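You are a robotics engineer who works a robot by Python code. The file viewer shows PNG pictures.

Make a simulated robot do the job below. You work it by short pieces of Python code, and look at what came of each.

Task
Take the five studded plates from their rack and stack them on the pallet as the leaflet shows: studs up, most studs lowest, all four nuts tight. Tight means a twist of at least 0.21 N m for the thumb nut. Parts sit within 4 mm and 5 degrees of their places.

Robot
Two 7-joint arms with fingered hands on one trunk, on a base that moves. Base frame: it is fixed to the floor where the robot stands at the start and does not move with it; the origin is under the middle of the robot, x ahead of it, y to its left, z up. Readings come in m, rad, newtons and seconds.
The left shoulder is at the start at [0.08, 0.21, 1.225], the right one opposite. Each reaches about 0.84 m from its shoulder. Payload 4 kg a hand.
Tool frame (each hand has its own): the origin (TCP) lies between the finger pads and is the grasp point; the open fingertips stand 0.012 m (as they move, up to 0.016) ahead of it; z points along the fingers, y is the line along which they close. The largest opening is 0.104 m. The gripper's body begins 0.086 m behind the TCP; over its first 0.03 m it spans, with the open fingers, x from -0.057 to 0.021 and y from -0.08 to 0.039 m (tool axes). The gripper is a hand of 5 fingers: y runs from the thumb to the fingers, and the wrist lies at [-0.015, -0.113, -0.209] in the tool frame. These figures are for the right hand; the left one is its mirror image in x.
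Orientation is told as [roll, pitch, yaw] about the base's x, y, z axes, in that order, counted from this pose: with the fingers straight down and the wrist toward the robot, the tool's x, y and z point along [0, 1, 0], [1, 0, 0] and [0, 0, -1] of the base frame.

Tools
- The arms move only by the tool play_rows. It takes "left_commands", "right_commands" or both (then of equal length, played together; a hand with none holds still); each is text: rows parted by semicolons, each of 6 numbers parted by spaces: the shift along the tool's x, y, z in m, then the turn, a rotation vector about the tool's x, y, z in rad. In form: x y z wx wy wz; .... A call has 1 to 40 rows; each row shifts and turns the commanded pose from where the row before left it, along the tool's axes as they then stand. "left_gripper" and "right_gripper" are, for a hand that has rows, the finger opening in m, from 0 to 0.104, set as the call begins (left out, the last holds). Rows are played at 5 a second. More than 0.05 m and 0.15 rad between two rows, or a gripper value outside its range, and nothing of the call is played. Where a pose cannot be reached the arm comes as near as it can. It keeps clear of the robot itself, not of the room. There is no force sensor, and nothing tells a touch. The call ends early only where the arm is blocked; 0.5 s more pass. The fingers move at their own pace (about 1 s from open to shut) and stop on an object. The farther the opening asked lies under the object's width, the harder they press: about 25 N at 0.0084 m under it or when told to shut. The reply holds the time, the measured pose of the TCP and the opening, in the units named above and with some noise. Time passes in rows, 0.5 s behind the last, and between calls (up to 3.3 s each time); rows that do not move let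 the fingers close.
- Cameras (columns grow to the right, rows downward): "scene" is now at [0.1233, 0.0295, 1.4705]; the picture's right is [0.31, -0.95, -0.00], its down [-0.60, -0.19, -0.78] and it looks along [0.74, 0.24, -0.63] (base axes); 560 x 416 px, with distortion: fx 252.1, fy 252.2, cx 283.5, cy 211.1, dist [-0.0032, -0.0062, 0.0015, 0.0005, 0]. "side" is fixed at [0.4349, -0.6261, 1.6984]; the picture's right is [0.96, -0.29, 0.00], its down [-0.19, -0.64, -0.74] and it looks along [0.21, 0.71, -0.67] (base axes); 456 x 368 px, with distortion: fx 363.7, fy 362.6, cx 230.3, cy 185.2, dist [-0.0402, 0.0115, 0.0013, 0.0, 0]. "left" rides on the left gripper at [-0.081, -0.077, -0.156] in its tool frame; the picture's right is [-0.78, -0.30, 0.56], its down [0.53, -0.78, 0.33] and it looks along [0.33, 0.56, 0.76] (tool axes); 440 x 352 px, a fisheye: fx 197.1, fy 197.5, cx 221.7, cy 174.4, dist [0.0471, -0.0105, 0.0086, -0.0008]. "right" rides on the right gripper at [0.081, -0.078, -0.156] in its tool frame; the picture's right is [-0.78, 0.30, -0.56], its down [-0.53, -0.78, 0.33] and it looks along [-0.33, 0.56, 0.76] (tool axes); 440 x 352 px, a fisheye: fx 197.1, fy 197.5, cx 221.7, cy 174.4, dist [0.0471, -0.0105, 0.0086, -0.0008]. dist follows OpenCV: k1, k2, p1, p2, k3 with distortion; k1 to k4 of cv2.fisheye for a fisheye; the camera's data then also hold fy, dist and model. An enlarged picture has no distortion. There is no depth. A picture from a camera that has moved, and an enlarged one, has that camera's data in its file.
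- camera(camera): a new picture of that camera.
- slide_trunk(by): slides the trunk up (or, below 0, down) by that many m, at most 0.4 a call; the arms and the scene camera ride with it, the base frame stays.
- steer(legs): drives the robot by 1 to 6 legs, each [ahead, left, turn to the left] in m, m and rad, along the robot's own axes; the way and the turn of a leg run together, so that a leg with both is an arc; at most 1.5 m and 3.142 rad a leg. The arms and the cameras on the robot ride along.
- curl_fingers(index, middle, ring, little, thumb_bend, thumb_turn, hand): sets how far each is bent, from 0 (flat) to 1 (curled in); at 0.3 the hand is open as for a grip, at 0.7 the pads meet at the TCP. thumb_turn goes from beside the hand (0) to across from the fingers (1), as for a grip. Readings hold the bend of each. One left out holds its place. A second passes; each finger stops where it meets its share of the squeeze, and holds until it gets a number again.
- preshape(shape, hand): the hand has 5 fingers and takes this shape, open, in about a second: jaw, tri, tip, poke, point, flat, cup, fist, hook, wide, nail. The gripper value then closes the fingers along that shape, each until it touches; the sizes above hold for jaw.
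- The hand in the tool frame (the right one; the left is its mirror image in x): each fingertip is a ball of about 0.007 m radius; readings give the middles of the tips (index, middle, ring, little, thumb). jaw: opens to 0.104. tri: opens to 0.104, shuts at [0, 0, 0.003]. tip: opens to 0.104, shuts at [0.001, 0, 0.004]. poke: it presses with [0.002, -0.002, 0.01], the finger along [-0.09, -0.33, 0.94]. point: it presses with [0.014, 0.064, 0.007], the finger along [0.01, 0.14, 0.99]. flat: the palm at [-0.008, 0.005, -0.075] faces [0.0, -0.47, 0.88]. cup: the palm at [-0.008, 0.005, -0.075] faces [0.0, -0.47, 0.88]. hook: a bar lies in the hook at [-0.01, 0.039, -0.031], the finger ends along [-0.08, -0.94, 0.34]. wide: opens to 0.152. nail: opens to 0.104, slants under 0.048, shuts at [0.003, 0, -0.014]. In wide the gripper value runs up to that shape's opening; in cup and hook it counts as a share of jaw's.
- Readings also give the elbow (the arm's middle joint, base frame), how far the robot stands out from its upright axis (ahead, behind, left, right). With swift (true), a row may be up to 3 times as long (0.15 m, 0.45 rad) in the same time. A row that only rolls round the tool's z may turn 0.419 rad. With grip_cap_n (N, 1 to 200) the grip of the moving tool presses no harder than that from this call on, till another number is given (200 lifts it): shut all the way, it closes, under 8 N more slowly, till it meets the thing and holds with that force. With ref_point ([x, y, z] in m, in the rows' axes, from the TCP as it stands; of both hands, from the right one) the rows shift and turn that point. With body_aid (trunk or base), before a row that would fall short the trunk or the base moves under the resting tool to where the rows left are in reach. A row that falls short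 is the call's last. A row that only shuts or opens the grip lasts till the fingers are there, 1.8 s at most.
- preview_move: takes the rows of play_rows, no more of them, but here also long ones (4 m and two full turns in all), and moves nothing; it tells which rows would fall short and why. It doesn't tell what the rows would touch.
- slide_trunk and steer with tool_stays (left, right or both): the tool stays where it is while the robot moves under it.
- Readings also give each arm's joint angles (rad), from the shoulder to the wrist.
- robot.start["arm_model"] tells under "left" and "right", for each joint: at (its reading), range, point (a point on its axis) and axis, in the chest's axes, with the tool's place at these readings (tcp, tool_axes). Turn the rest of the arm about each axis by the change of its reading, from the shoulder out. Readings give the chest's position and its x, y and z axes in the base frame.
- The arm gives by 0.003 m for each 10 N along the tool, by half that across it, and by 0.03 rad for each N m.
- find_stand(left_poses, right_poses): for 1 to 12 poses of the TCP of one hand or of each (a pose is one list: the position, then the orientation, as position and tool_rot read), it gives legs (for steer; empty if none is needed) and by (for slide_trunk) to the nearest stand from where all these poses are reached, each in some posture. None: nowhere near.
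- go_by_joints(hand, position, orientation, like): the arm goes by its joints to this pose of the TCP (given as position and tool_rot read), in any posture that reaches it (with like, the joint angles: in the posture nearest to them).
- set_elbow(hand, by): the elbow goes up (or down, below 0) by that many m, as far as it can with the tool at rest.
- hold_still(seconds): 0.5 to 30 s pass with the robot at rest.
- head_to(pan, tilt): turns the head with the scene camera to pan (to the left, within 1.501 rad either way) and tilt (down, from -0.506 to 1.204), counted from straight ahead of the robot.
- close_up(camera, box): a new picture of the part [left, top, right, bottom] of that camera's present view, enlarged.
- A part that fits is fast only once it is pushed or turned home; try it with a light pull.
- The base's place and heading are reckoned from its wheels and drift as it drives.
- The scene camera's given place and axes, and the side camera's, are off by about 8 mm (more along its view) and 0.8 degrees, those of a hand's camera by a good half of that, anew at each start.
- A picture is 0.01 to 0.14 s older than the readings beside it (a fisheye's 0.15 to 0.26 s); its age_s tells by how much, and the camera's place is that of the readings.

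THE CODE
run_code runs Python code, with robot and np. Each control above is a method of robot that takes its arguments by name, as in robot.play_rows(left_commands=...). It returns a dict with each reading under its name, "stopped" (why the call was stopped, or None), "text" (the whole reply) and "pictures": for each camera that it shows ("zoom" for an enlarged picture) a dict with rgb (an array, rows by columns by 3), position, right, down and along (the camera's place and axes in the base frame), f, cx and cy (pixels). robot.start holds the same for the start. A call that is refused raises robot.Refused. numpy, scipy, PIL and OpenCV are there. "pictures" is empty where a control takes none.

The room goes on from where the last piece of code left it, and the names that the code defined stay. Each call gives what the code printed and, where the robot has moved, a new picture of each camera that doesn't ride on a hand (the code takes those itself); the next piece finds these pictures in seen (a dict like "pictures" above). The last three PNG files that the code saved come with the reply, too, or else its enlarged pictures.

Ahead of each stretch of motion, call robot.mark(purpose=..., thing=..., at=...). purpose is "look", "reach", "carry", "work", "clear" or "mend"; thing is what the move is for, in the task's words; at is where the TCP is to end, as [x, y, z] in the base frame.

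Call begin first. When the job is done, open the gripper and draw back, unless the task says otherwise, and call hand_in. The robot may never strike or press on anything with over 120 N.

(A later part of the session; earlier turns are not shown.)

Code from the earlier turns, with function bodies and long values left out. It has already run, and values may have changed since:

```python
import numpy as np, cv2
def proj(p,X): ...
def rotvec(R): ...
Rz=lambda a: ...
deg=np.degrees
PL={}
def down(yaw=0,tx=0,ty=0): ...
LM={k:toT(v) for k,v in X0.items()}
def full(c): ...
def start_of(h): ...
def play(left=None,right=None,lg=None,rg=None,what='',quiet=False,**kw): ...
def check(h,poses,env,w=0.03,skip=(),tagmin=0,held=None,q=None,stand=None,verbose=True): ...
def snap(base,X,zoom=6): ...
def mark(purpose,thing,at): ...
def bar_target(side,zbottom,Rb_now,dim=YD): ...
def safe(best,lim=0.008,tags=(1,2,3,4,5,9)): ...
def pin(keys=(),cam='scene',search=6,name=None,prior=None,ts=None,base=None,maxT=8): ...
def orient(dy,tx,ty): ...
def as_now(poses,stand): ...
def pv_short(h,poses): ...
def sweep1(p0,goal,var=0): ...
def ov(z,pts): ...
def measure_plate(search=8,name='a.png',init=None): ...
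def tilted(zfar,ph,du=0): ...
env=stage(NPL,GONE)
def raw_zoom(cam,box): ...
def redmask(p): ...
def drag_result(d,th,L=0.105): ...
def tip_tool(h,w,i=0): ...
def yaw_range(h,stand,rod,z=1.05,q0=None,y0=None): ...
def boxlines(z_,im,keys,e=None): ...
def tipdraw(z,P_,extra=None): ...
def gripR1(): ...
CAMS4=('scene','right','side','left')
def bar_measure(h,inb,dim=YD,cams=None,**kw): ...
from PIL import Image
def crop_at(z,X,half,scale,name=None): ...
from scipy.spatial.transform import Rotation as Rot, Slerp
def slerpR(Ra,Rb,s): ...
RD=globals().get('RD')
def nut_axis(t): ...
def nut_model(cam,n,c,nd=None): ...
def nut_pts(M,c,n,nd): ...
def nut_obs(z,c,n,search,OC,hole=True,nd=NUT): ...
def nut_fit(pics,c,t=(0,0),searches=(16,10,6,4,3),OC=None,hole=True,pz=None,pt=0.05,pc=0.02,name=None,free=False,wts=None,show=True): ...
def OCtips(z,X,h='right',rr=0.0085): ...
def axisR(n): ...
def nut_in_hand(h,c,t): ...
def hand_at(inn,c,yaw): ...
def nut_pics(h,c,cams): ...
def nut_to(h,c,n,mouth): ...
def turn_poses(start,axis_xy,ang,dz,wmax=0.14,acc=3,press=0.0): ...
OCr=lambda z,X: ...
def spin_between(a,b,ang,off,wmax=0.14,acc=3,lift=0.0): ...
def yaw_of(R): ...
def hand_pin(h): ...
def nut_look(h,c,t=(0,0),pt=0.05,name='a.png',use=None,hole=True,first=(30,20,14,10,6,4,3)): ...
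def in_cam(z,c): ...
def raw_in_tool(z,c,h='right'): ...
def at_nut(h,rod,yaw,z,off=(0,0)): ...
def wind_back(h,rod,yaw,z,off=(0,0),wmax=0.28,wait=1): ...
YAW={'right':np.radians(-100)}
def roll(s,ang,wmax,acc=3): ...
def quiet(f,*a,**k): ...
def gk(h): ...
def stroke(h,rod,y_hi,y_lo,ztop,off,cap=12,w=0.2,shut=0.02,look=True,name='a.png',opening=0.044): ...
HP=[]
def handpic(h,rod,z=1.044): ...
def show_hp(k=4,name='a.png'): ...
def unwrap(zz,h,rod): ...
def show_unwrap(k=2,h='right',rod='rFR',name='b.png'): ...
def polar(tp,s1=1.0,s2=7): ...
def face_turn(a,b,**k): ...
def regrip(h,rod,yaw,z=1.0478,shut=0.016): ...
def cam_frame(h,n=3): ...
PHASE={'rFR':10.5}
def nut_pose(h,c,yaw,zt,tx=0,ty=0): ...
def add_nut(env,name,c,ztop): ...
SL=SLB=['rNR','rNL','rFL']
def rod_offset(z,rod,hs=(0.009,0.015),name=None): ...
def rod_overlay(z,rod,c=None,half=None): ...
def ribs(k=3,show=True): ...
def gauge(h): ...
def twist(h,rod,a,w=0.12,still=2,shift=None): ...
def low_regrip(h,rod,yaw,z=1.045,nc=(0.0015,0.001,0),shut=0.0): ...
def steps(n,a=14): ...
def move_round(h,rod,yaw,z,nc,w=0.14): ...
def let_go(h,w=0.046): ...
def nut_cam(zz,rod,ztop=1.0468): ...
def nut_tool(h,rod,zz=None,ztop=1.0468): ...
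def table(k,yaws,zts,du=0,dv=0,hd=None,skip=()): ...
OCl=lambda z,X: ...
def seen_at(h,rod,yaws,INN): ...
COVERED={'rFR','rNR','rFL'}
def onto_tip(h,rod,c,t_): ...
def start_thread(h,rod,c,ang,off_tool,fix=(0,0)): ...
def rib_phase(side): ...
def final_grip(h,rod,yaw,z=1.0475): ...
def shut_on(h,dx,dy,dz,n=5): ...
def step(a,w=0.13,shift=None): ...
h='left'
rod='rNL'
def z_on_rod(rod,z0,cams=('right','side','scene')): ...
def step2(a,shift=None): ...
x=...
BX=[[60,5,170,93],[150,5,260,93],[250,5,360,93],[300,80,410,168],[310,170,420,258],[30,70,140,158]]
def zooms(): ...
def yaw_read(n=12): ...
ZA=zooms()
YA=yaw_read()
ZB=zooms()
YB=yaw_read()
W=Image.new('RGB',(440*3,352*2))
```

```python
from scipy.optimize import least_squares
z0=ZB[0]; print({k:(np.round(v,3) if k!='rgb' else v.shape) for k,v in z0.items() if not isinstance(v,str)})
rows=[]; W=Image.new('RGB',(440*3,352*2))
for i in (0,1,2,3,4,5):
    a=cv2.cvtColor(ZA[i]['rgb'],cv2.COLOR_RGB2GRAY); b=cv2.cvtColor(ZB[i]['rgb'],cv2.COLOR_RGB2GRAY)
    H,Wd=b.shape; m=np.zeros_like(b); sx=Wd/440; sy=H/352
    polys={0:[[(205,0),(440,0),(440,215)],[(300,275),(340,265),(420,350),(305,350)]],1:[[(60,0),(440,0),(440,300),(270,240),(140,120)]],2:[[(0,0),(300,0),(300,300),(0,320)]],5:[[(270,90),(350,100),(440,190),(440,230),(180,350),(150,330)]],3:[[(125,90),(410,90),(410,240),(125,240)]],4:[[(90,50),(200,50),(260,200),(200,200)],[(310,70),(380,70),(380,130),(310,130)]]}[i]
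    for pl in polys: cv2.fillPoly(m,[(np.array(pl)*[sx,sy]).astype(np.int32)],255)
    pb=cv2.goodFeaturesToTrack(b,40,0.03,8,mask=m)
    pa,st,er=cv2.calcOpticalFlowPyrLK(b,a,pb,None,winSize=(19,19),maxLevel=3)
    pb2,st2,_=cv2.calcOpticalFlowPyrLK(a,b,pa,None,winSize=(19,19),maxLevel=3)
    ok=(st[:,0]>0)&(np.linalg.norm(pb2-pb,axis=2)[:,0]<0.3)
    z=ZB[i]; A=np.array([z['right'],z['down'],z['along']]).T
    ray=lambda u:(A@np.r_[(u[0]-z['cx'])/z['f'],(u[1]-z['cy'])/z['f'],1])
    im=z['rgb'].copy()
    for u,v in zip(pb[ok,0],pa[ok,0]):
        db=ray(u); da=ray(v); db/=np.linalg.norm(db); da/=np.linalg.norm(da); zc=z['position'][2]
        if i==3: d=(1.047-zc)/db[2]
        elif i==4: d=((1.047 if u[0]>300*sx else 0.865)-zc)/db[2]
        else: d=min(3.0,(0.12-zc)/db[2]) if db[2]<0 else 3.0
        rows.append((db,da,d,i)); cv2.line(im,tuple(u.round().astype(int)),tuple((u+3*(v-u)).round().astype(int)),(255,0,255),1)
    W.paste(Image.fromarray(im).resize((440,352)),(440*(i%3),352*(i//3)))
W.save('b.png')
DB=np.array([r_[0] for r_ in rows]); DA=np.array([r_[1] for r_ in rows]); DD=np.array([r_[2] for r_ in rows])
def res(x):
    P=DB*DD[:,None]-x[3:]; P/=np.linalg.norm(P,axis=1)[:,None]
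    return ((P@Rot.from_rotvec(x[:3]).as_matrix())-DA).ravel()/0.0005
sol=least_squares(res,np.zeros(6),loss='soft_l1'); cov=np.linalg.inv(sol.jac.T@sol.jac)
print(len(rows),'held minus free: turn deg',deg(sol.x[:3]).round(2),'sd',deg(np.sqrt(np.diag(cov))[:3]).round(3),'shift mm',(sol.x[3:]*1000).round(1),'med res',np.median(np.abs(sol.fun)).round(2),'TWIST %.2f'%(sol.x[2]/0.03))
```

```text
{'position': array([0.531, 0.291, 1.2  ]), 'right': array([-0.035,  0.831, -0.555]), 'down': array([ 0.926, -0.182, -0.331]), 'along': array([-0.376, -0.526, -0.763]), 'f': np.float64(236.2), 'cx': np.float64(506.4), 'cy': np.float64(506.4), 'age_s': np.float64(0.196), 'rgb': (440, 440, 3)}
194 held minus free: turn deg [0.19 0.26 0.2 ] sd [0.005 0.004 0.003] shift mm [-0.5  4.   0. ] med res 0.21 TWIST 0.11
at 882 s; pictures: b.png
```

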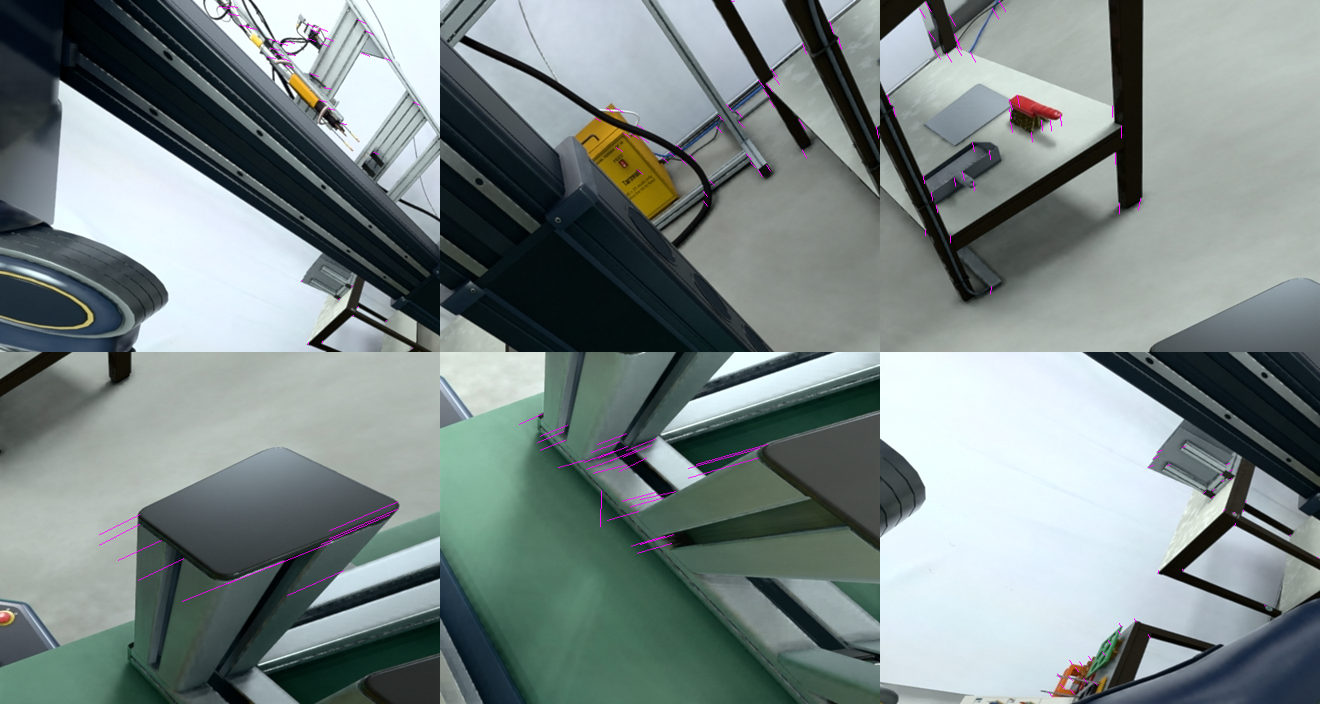

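```python
print([(round(float(deg(y))), z['rgb'].shape) for y,z in HP])
# pose readings stored with the pictures, against the commanded yaw
Af=np.array([HP[-1][1][k] for k in ('right','down','along')]).T
for y,z in HP:
    A=np.array([z[k] for k in ('right','down','along')]).T
    print(round(float(deg(y))), deg(rotvec(A@(Rz(y-HP[-1][0])@Af).T)).round(2))
print([deg(rotvec(np.array([z[k] for k in ('right','down','along')]).T@np.array([ZB[0][k] for k in ('right','down','along')]))).round(2) for z in ZB[:3]+ZA[:3]])
W=Image.new('RGB',(1760,880))
W.paste(Image.fromarray(HP[-3][1]['rgb']).resize((880,880),Image.LANCZOS),(0,0)); W.paste(Image.fromarray(HP[-1][1]['rgb']).resize((880,880),Image.LANCZOS),(880,0)); W.save('a.png')
```

```text
[(55, (440, 440, 3)), (55, (440, 440, 3)), (-30, (440, 440, 3)), (-56, (440, 440, 3)), (-70, (440, 440, 3)), (-82, (440, 440, 3)), (-94, (440, 440, 3)), (-106, (440, 440, 3)), (-118, (440, 440, 3)), (-130, (440, 440, 3)), (-142, (440, 440, 3)), (-154, (440, 440, 3)), (-164, (440, 440, 3)), (-174, (440, 440, 3)), (-174, (440, 440, 3))]
55 [ 0.25 -0.04  0.2 ]
55 [ 0.3  -0.04  0.03]
-30 [ 0.26 -0.06 -0.18]
-56 [-0.21 -0.24 -0.13]
-70 [-0.22 -0.3  -0.02]
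-82 [-0.04 -0.18 -0.29]
-94 [-0.23 -0.31 -0.06]
-106 [-0.45 -0.12 -0.04]
-118 [-0.39  0.06  0.18]
-130 [-0.25  0.28  0.26]
-142 [-0.05  0.32  0.55]
-154 [0.02 0.3  0.35]
-164 [-0.03  0.04  0.71]
-174 [0.34 0.26 0.21]
-174 [0. 0. 0.]
[array([0., 0., 0.]), array([0., 0., 0.]), array([0., 0., 0.]), array([0.24, 0.35, 0.21]), array([0.24, 0.35, 0.21]), array([0.24, 0.35, 0.21])]
at 882 s; pictures: a.png
```

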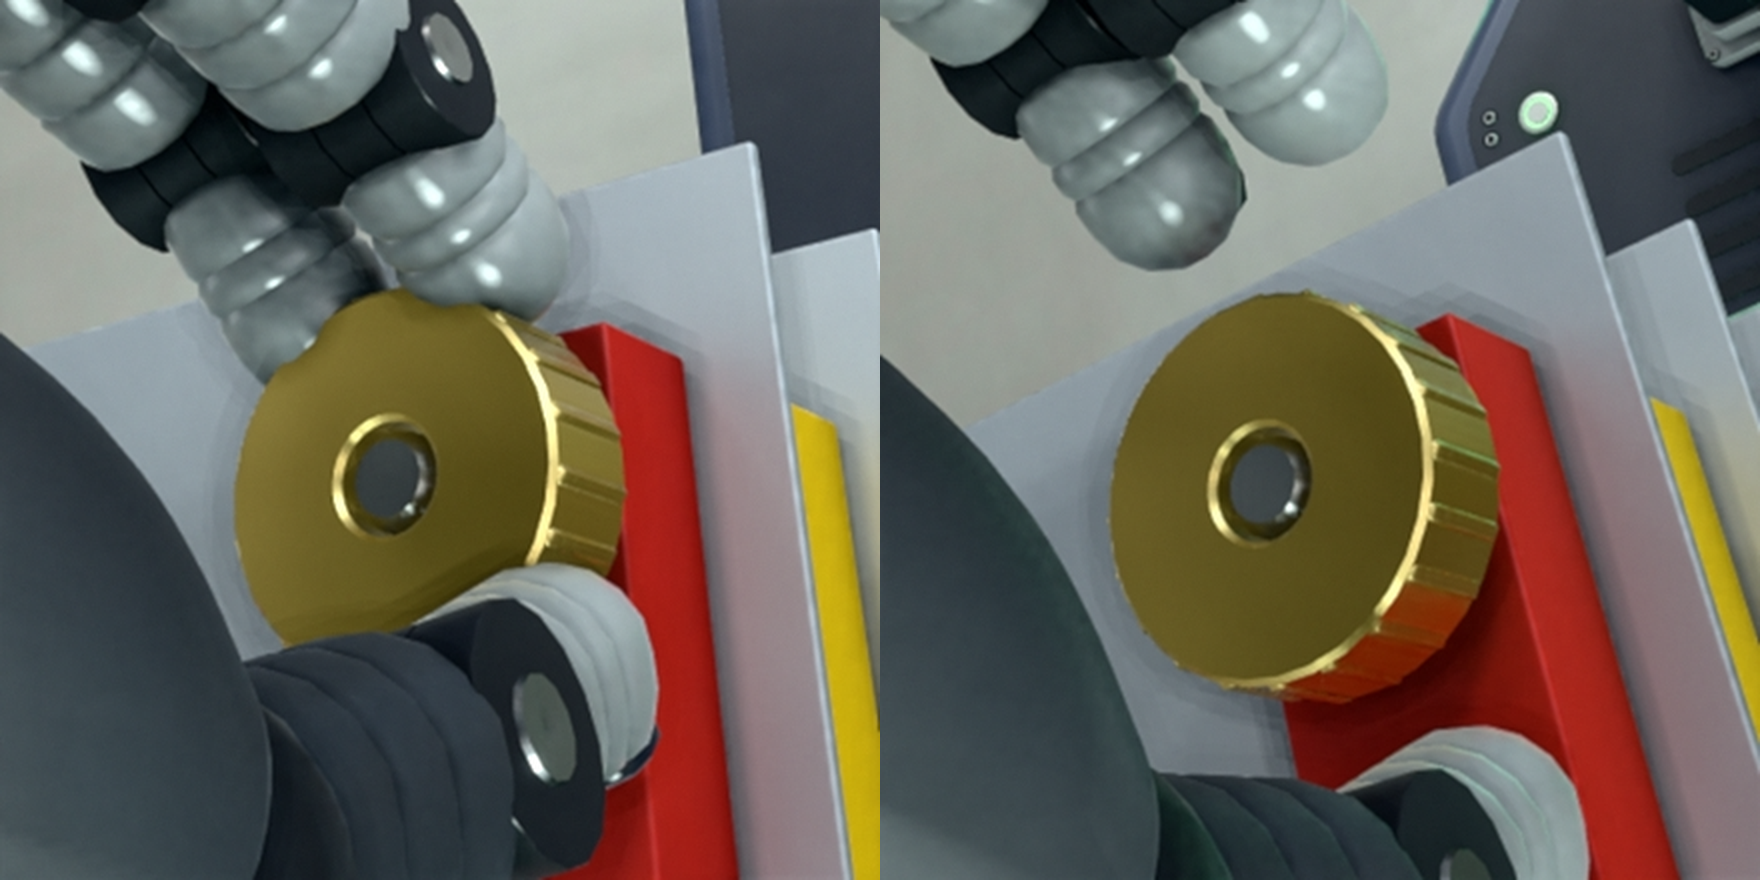

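```python
import linecache,re
ks=sorted([k for k in linecache.cache if re.fullmatch(r'code\d+',k)],key=lambda k:int(k[4:])); print(ks[0],ks[-1],len(ks))
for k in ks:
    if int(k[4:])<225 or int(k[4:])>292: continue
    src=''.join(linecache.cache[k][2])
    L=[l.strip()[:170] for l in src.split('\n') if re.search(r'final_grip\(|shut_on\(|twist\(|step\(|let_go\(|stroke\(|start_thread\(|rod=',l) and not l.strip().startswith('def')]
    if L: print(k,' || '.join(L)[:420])
```

```text
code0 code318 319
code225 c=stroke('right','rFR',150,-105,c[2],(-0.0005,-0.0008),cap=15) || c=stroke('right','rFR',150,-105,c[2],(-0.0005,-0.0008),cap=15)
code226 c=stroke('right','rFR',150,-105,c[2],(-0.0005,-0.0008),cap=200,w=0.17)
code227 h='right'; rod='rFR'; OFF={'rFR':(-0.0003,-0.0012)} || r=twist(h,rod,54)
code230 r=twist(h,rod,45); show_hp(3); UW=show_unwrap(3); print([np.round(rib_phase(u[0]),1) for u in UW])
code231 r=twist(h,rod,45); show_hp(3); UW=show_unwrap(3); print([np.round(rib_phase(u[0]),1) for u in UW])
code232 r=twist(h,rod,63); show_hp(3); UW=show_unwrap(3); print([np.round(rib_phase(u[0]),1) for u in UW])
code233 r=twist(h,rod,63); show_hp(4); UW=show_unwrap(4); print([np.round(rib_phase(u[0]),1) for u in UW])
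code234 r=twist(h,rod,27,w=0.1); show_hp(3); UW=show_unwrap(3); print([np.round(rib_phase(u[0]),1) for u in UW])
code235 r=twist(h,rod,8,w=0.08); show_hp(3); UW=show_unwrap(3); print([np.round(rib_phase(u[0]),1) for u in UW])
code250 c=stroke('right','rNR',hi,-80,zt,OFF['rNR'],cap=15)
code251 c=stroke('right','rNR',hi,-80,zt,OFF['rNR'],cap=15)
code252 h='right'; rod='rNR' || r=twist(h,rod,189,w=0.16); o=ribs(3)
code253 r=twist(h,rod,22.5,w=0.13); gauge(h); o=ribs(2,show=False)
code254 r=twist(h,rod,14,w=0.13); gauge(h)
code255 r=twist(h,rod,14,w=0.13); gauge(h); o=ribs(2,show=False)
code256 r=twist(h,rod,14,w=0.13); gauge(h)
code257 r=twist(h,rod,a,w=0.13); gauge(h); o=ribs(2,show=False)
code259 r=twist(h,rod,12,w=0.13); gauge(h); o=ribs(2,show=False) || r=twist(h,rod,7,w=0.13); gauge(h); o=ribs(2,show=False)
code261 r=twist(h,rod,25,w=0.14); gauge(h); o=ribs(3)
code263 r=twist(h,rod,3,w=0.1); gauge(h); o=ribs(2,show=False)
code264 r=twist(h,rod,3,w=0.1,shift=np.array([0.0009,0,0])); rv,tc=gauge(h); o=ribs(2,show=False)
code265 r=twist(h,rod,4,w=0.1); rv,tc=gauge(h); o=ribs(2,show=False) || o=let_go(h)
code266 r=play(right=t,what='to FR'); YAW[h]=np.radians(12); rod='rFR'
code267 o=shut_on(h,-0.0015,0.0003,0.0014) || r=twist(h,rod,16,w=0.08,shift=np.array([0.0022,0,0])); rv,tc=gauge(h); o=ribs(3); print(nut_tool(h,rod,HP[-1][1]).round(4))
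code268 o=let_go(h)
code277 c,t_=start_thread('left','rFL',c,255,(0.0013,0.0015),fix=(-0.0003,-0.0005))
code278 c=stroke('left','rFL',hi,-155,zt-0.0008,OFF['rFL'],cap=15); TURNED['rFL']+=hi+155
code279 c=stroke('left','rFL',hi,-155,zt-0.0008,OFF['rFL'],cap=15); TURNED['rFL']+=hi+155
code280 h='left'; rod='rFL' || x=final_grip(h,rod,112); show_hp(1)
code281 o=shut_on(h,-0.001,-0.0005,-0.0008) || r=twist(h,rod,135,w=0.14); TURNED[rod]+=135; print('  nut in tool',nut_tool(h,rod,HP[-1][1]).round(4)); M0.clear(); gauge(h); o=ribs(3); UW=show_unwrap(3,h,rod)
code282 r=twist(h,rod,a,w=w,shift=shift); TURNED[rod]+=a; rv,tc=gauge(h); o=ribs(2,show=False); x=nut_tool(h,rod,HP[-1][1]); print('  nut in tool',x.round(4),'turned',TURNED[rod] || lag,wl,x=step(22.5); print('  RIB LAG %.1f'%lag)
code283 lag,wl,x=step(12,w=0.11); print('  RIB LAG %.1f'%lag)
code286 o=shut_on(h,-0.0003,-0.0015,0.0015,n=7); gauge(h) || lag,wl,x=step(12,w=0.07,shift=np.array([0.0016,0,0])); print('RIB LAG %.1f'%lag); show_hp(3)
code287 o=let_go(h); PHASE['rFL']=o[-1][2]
at 882 s; pictures: none, as the robot has not moved
```

```python
PHASE['rNL']=7.4
s=start_of(h)
up=[(s[0]+[0,0,d],s[1]) for d in np.cumsum([0.004,0.009,0.014,0.018])]
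g=(np.array([-0.04,0.31,1.21]),down(np.radians(-100)))
n=11; w=np.minimum(np.minimum((np.arange(n)+1)/3,(n-np.arange(n)-0.25)/3),1); sx=np.cumsum(w)/w.sum()
wz=np.array([0.02,0.021,0.02,0.018,0.015,0.012,0.008,0.005,0.003,0.001,0.0]); sz=np.cumsum(wz)/wz.sum()
a=up[-1]
t=up+[(np.r_[a[0][:2]+(g[0][:2]-a[0][:2])*x,a[0][2]+(g[0][2]-a[0][2])*z],slerpR(a[1],g[1],x)) for x,z in zip(sx,sz)]
e2={k:v for k,v in env.items() if k!='rodNL'}
Q,best=check(h,t,e2,0.046); safe(best,0.008); tx=pv_short(h,t); print(tx); assert 'every' in tx
mark('clear','thumb nut',g[0])
r=play(left=t,what='clear'); YAW[h]=np.radians(-100); print(r['left_joint angles'])
```

```text
left 15 rows; ik err 0.0000 at 7; joint margin 0.16 at 5; self 0.223; {0: (0.007, 'redL', 0), 1: (0.048, 'redL', 0), 2: (0.115, 'redL', 0), 3: (0.156, 'post1-1', 0), 4: (0.158, 'nutFL_0', 0), 5: (0.183, 'post01', 0)}
every row is in reach
clear left t 885.7 at [-0.0423  0.3107  1.2127] off mm [-2.3  0.7  2.7] deg [ 0.05 -0.07  0.22] grip 0.0459
[1.251, 1.758, -1.337, 1.501, 2.388, -1.686, -1.325]
at 886 s; pictures: scene, side
```

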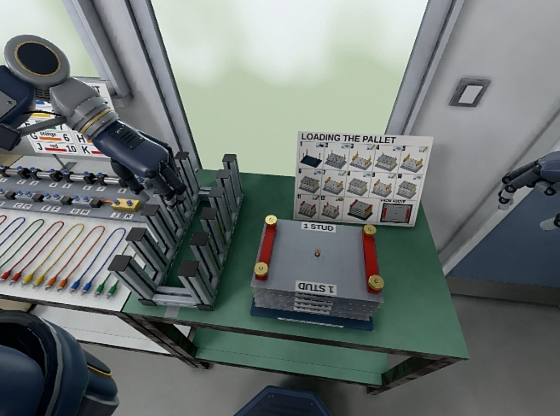

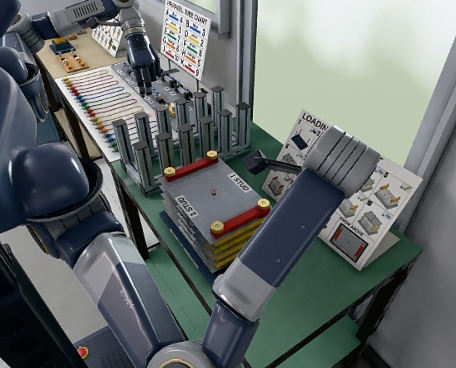

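```python
def zoomsave(cam,box,size=800):
    z=robot.close_up(camera=cam,box=box)['pictures']['zoom']; im=Image.fromarray(z['rgb']); return im.resize((size,int(size*im.size[1]/im.size[0])),Image.LANCZOS)
A=zoomsave('scene',[240,200,395,345]); B=zoomsave('side',[150,140,285,280])
W=Image.new('RGB',(1600,max(A.size[1],B.size[1]))); W.paste(A,(0,0)); W.paste(B,(800,0)); W.save('a.png')
A=zoomsave('scene',[292,125,432,235],1100); A.save('b.png')
fl=full('left'); fr=full('right')
W=Image.new('RGB',(1760,704)); W.paste(Image.fromarray(fl['rgb']).resize((880,704),Image.LANCZOS),(0,0)); W.paste(Image.fromarray(fr['rgb']).resize((880,704),Image.LANCZOS),(880,0)); W.save('c.png')
```

```text
at 886 s; pictures: a.png, b.png, c.png
```

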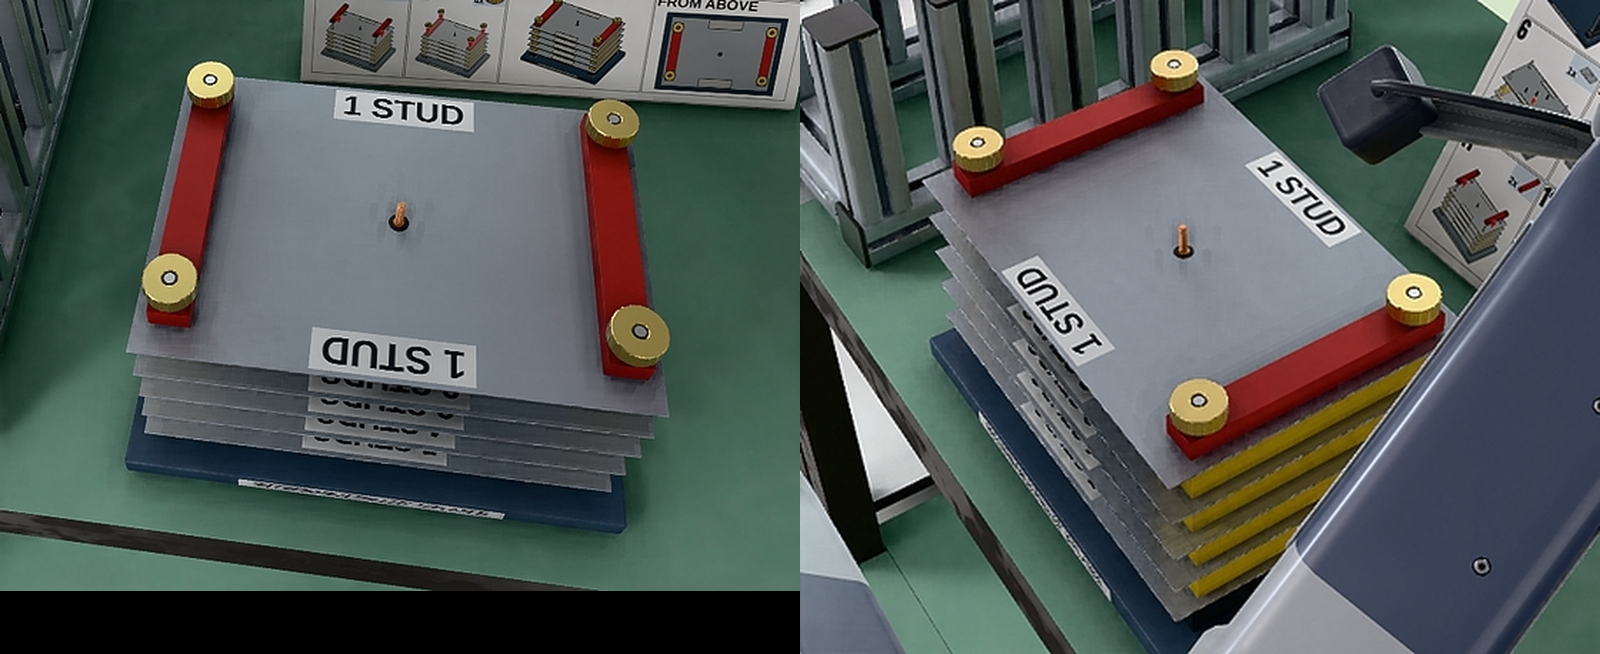

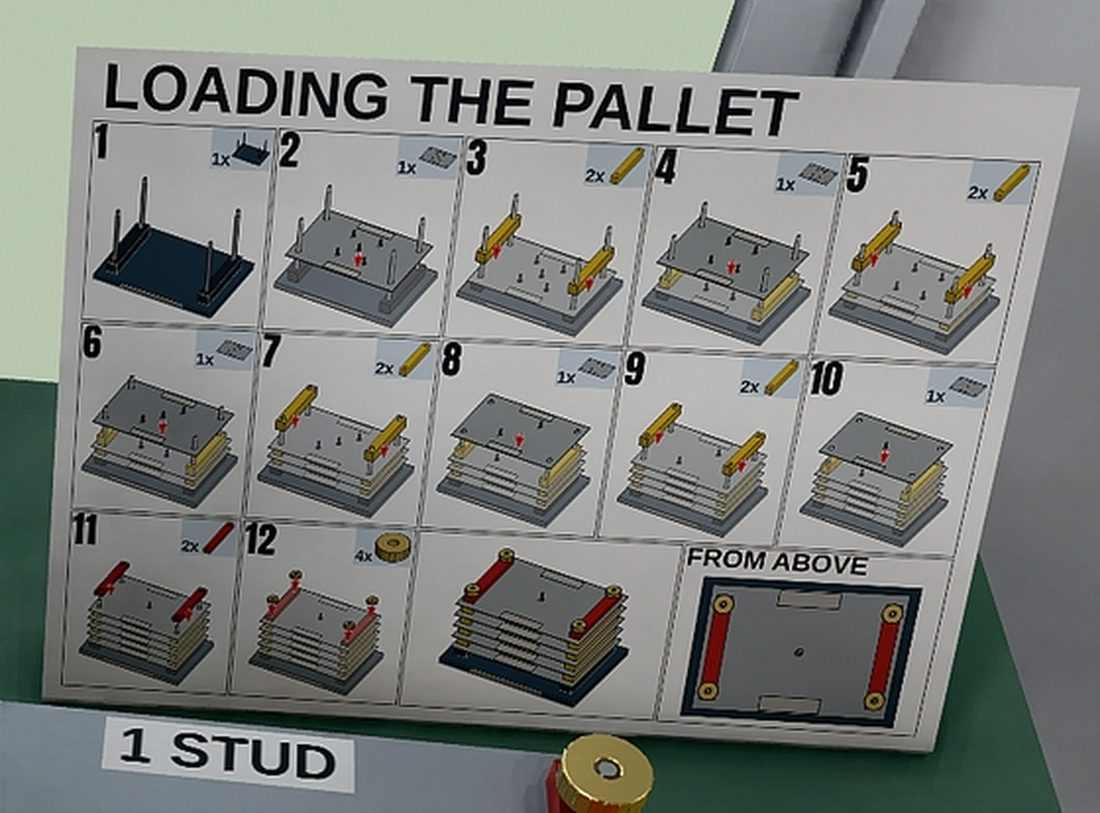

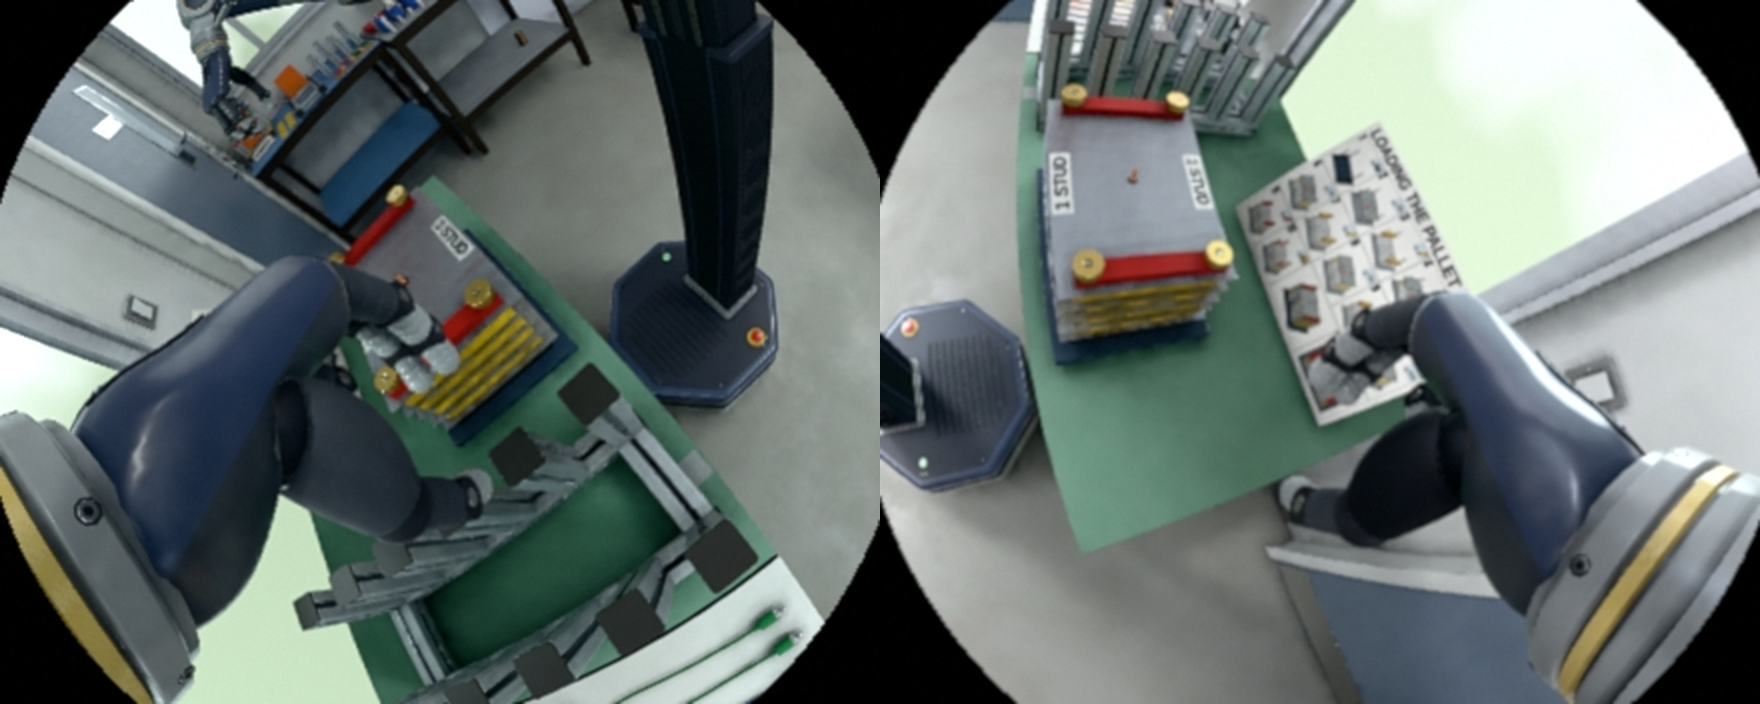

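```python
bs=[pin([k for k in SLB if k not in COVERED]),hand_pin('right'),full('side')]
for rd in ('rNL','rFL','rNR','rFR'):
    P=[snap(b,LM[rd]-[0,0,0.005],6) for b in bs]
    try:
        (c1,t1),txt=quiet(nut_fit,P,LM[rd],(0,0),searches=(10,6,4,3,2),pt=0.05,OC=None,hole=True)
        print(rd,'nut top - rod tip mm',((c1-LM[rd])*1000).round(1),'z',c1[2].round(4),'tilt',deg(t1).round(1))
    except Exception as e: print(rd,e)
for side in (1,-1):
    try:
        tg=bar_target(side,1.018,np.eye(3),RD)
        out,txt=quiet(bar_measure,'right',None,RD,init=tg); print(txt[-400:])
        print('bar',side,'off mm',((out[0]-tg[0])*1000).round(1),'deg',deg(rotvec(out[1]@tg[1].T)).round(1))
    except Exception as e: print('bar',side,repr(e))
```

```text
scene pinned by 16 of 16; shift mm [0.  0.1 0.3] deg [-0.  0. -0.] []
right pinned by 11 of 11; shift mm [-0.3  0.1 -0.1] deg [-0.14  0.06 -0.1 ] []
rNL nut top - rod tip mm [-0.2 -0.2  0.3] z 1.0468 tilt [-0.1 -2.4]
rFL nut top - rod tip mm [-0.2 -0.3  0.2] z 1.047 tilt [-0.1 -1.7]
rNR nut top - rod tip mm [-0.1  0.1  0. ] z 1.0467 tilt [-0.4  0. ]
rFR nut top - rod tip mm [ 0.  -0.  -0.1] z 1.0466 tilt [-1.2 -0.3]
inned by 19 of 19; shift mm [-0.   0.1  0.3] deg [-0.01  0.    0.  ] []
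right pinned by 11 of 11; shift mm [-0.3  0.1 -0.1] deg [-0.14  0.06 -0.1 ] []
left pinned by 3 of 3; shift mm [ 0.4 -2.3  0.3] deg [-0.11  0.14  0.1 ] []
   fit rejected
edges [('scene', 102), ('scene', 61), ('right', 184), ('side', 140), ('side', 43), ('left', 32)] median px 0.47 sd mm [0.09 0.07 0.1 ] deg [0.34 0.1  0.07] 

bar 1 off mm [ 0.3 -0.4 -0.6] deg [-0.1  0.1 -0.1]
 pinned by 19 of 19; shift mm [-0.   0.1  0.3] deg [-0.01  0.    0.  ] []
right pinned by 11 of 11; shift mm [-0.3  0.1 -0.1] deg [-0.14  0.06 -0.1 ] []
left pinned by 3 of 3; shift mm [ 0.4 -2.3  0.3] deg [-0.11  0.14  0.1 ] []
   fit rejected
edges [('scene', 97), ('scene', 43), ('right', 157), ('side', 81), ('side', 41), ('left', 96)] median px 0.54 sd mm [0.1  0.06 0.1 ] deg [0.37 0.1  0.06] 

bar -1 off mm [ 1.8  1.7 -1.3] deg [-0.9 -0.8 -0.7]
at 886 s; pictures: a.png
```

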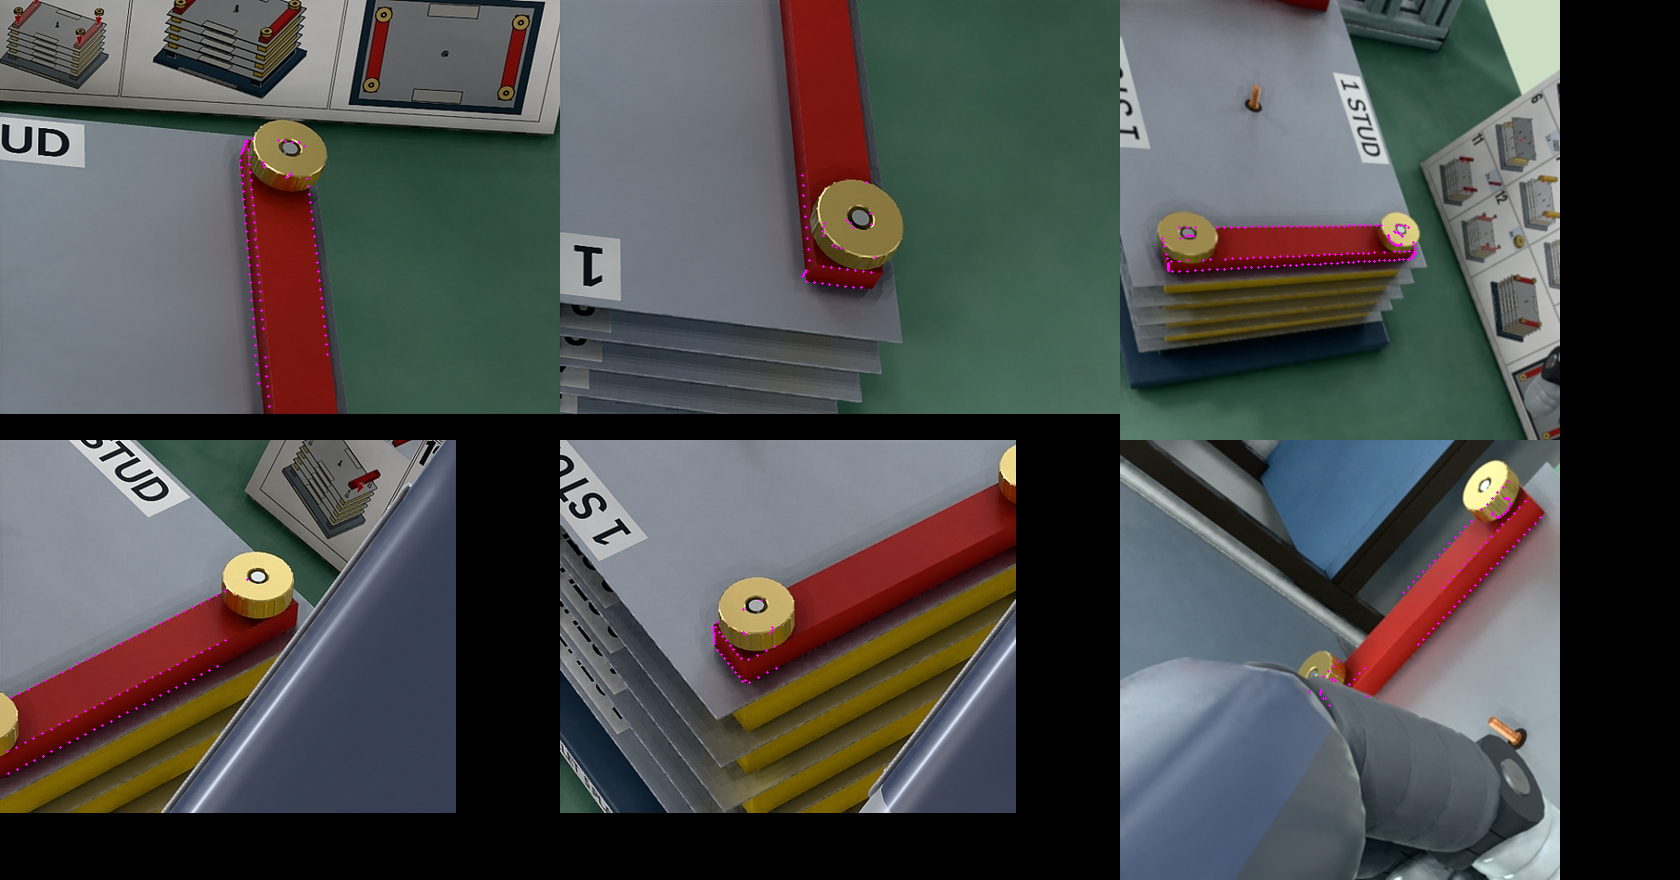

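```python
print(CAMS4)
tg=bar_target(-1,1.018,np.eye(3),RD)
out,txt=quiet(bar_measure,'right',None,RD,cams=[c_ for c_ in CAMS4 if 'left' not in str(c_)],init=tg,name='b.png'); print(txt[-200:])
print('right bar off mm',((out[0]-tg[0])*1000).round(1),'deg',deg(rotvec(out[1]@tg[1].T)).round(1))
# nominal outlines of the five plates
hx,hy=0.0975,0.1425
try: print('plate dims',PL)
except Exception: pass
W=Image.new('RGB',(1700,850))
for j,b in enumerate([pin([k for k in SLB if k not in COVERED]),full('side')]):
    z=snap(b,np.array([0,0,0.97]),2.8 if j==0 else 2.6); im=np.array(Image.fromarray(z['rgb']).resize((z['rgb'].shape[1]*2,z['rgb'].shape[0]*2),Image.LANCZOS))
    for k in range(5):
        zt=1.018-0.029*k
        X=np.array([[sx*0.098,sy*0.143,zt] for sx in(-1,1) for sy in(-1,1)])
        for uv in proj(z,X): cv2.circle(im,tuple(np.round(uv*2+0.5).astype(int)),2,(255,0,255),-1)
    I=Image.fromarray(im); I.thumbnail((850,850)); W.paste(I,(850*j,0))
W.save('a.png')
```

```text
('scene', 'right', 'side', 'left')
 11; shift mm [-0.3  0.1 -0.1] deg [-0.14  0.06 -0.1 ] []
edges [('scene', 107), ('scene', 66), ('right', 159), ('side', 80), ('side', 42)] median px 0.27 sd mm [0.09 0.04 0.09] deg [0.34 0.1  0.05] 

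right bar off mm [ 1.1  1.2 -0.5] deg [-0.6  0.  -0.1]
plate dims {1: (array([0.18918458, 0.37454289, 0.98826087]), array([[ 0.23832064, -0.04223282, -0.97026783],
       [ 0.01007394,  0.9991078 , -0.04101374],
       [ 0.97113428,  0.        ,  0.23853346]])), 2: (array([0.03008932, 0.36802671, 0.98830362]), array([[ 0.23832064, -0.04223282, -0.97026783],
       [ 0.01007394,  0.9991078 , -0.04101374],
       [ 0.97113428,  0.        ,  0.23853346]])), 3: (array([0.26876084, 0.37786107, 0.9882974 ]), array([[ 0.23832064, -0.04223282, -0.97026783],
       [ 0.01007394,  0.9991078 , -0.04101374],
       [ 0.97113428,  0.        ,  0.23853346]])), 4: (array([-0.04945976,  0.36469788,  0.98821786]), array([[ 0.23832064, -0.04223282, -0.97026783],
       [ 0.01007394,  0.9991078 , -0.04101374],
       [ 0.97113428,  0.        ,  0.23853346]])), 5: (array([0.10930164, 0.37142771, 0.98833217]), array([[ 0.23832064, -0.04223282, -0.97026783],
       [ 0.01007394,  0.9991078 , -0.04101374],
       [ 0.97113428,  0.        ,  0.23853346]]))}
scene pinned by 16 of 16; shift mm [0.  0.1 0.3] deg [-0.  0. -0.] []
at 886 s; pictures: b.png, a.png
```

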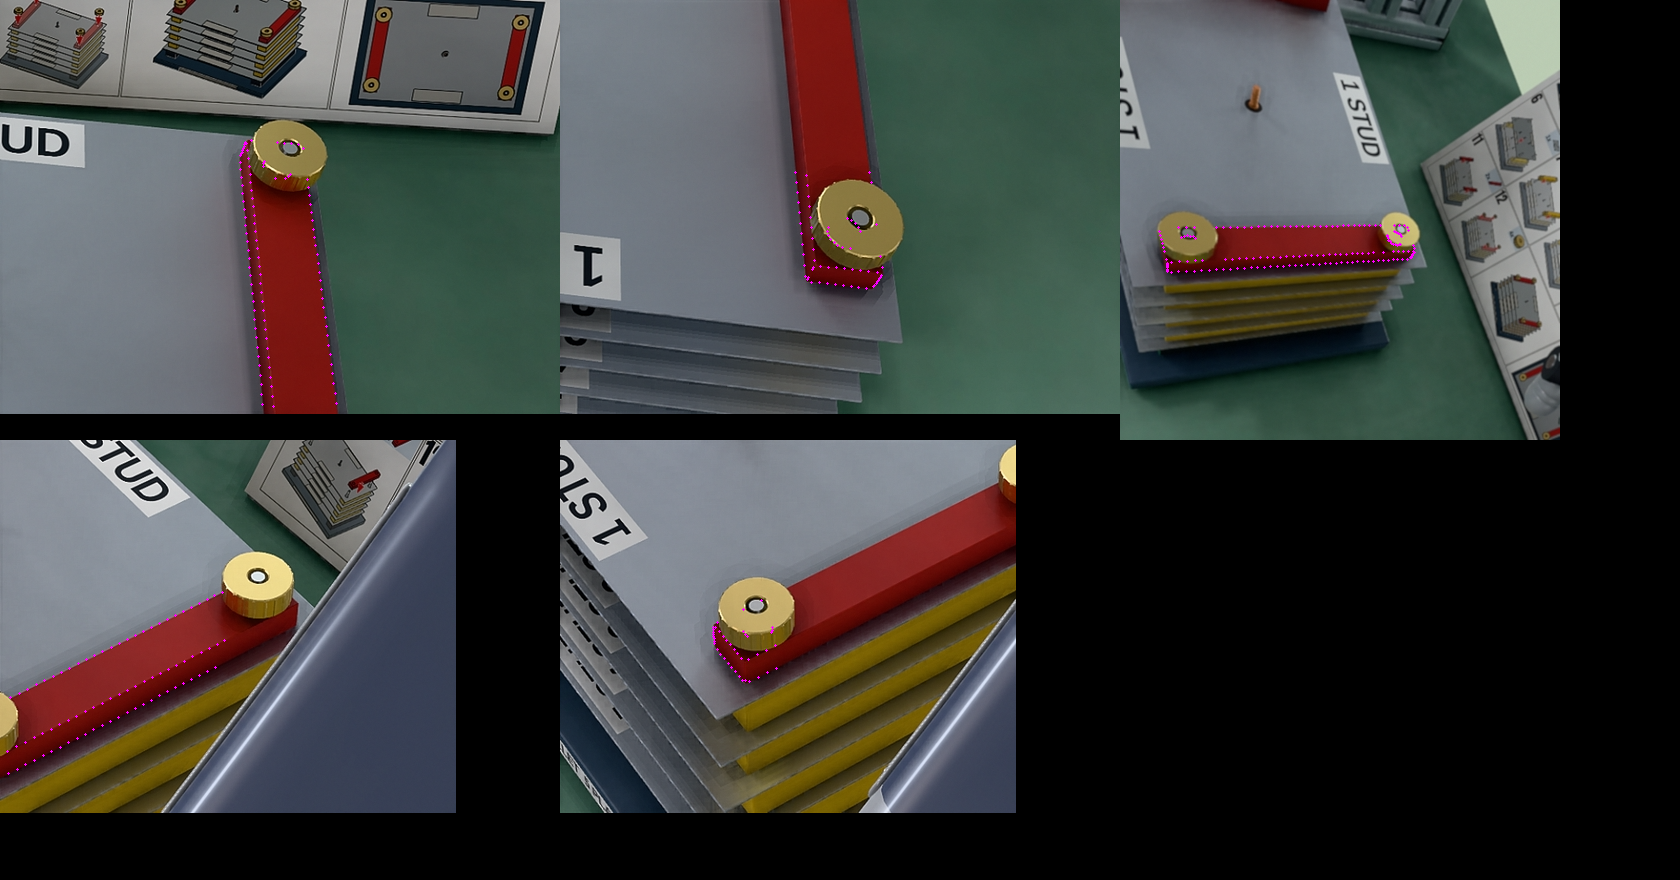

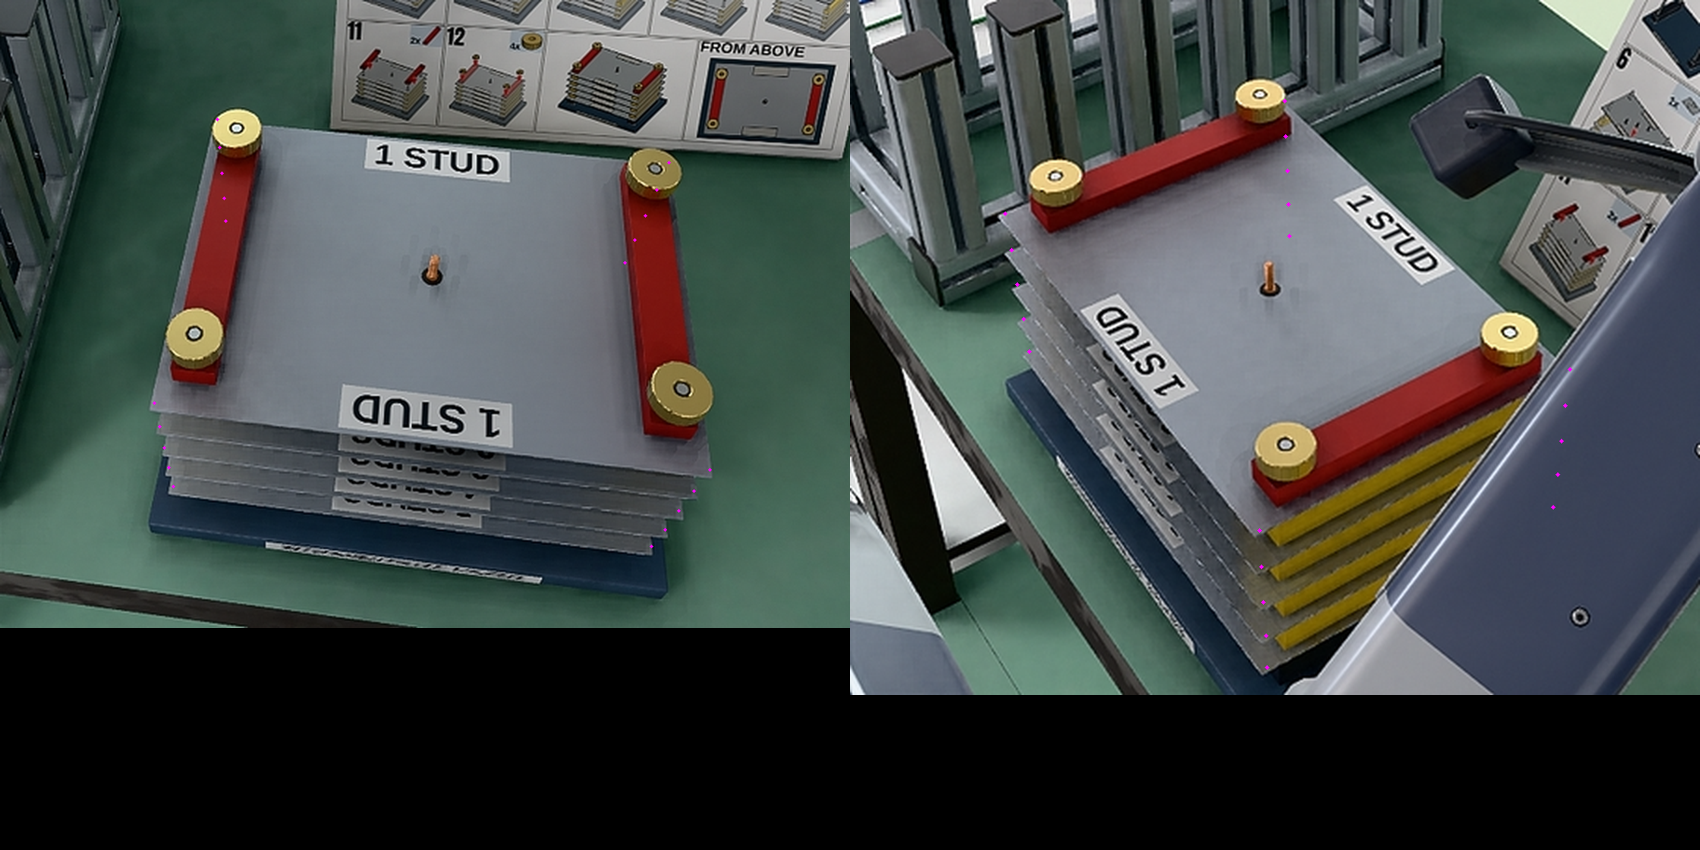

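Request:
hand_in()

```text
Handed in.
```

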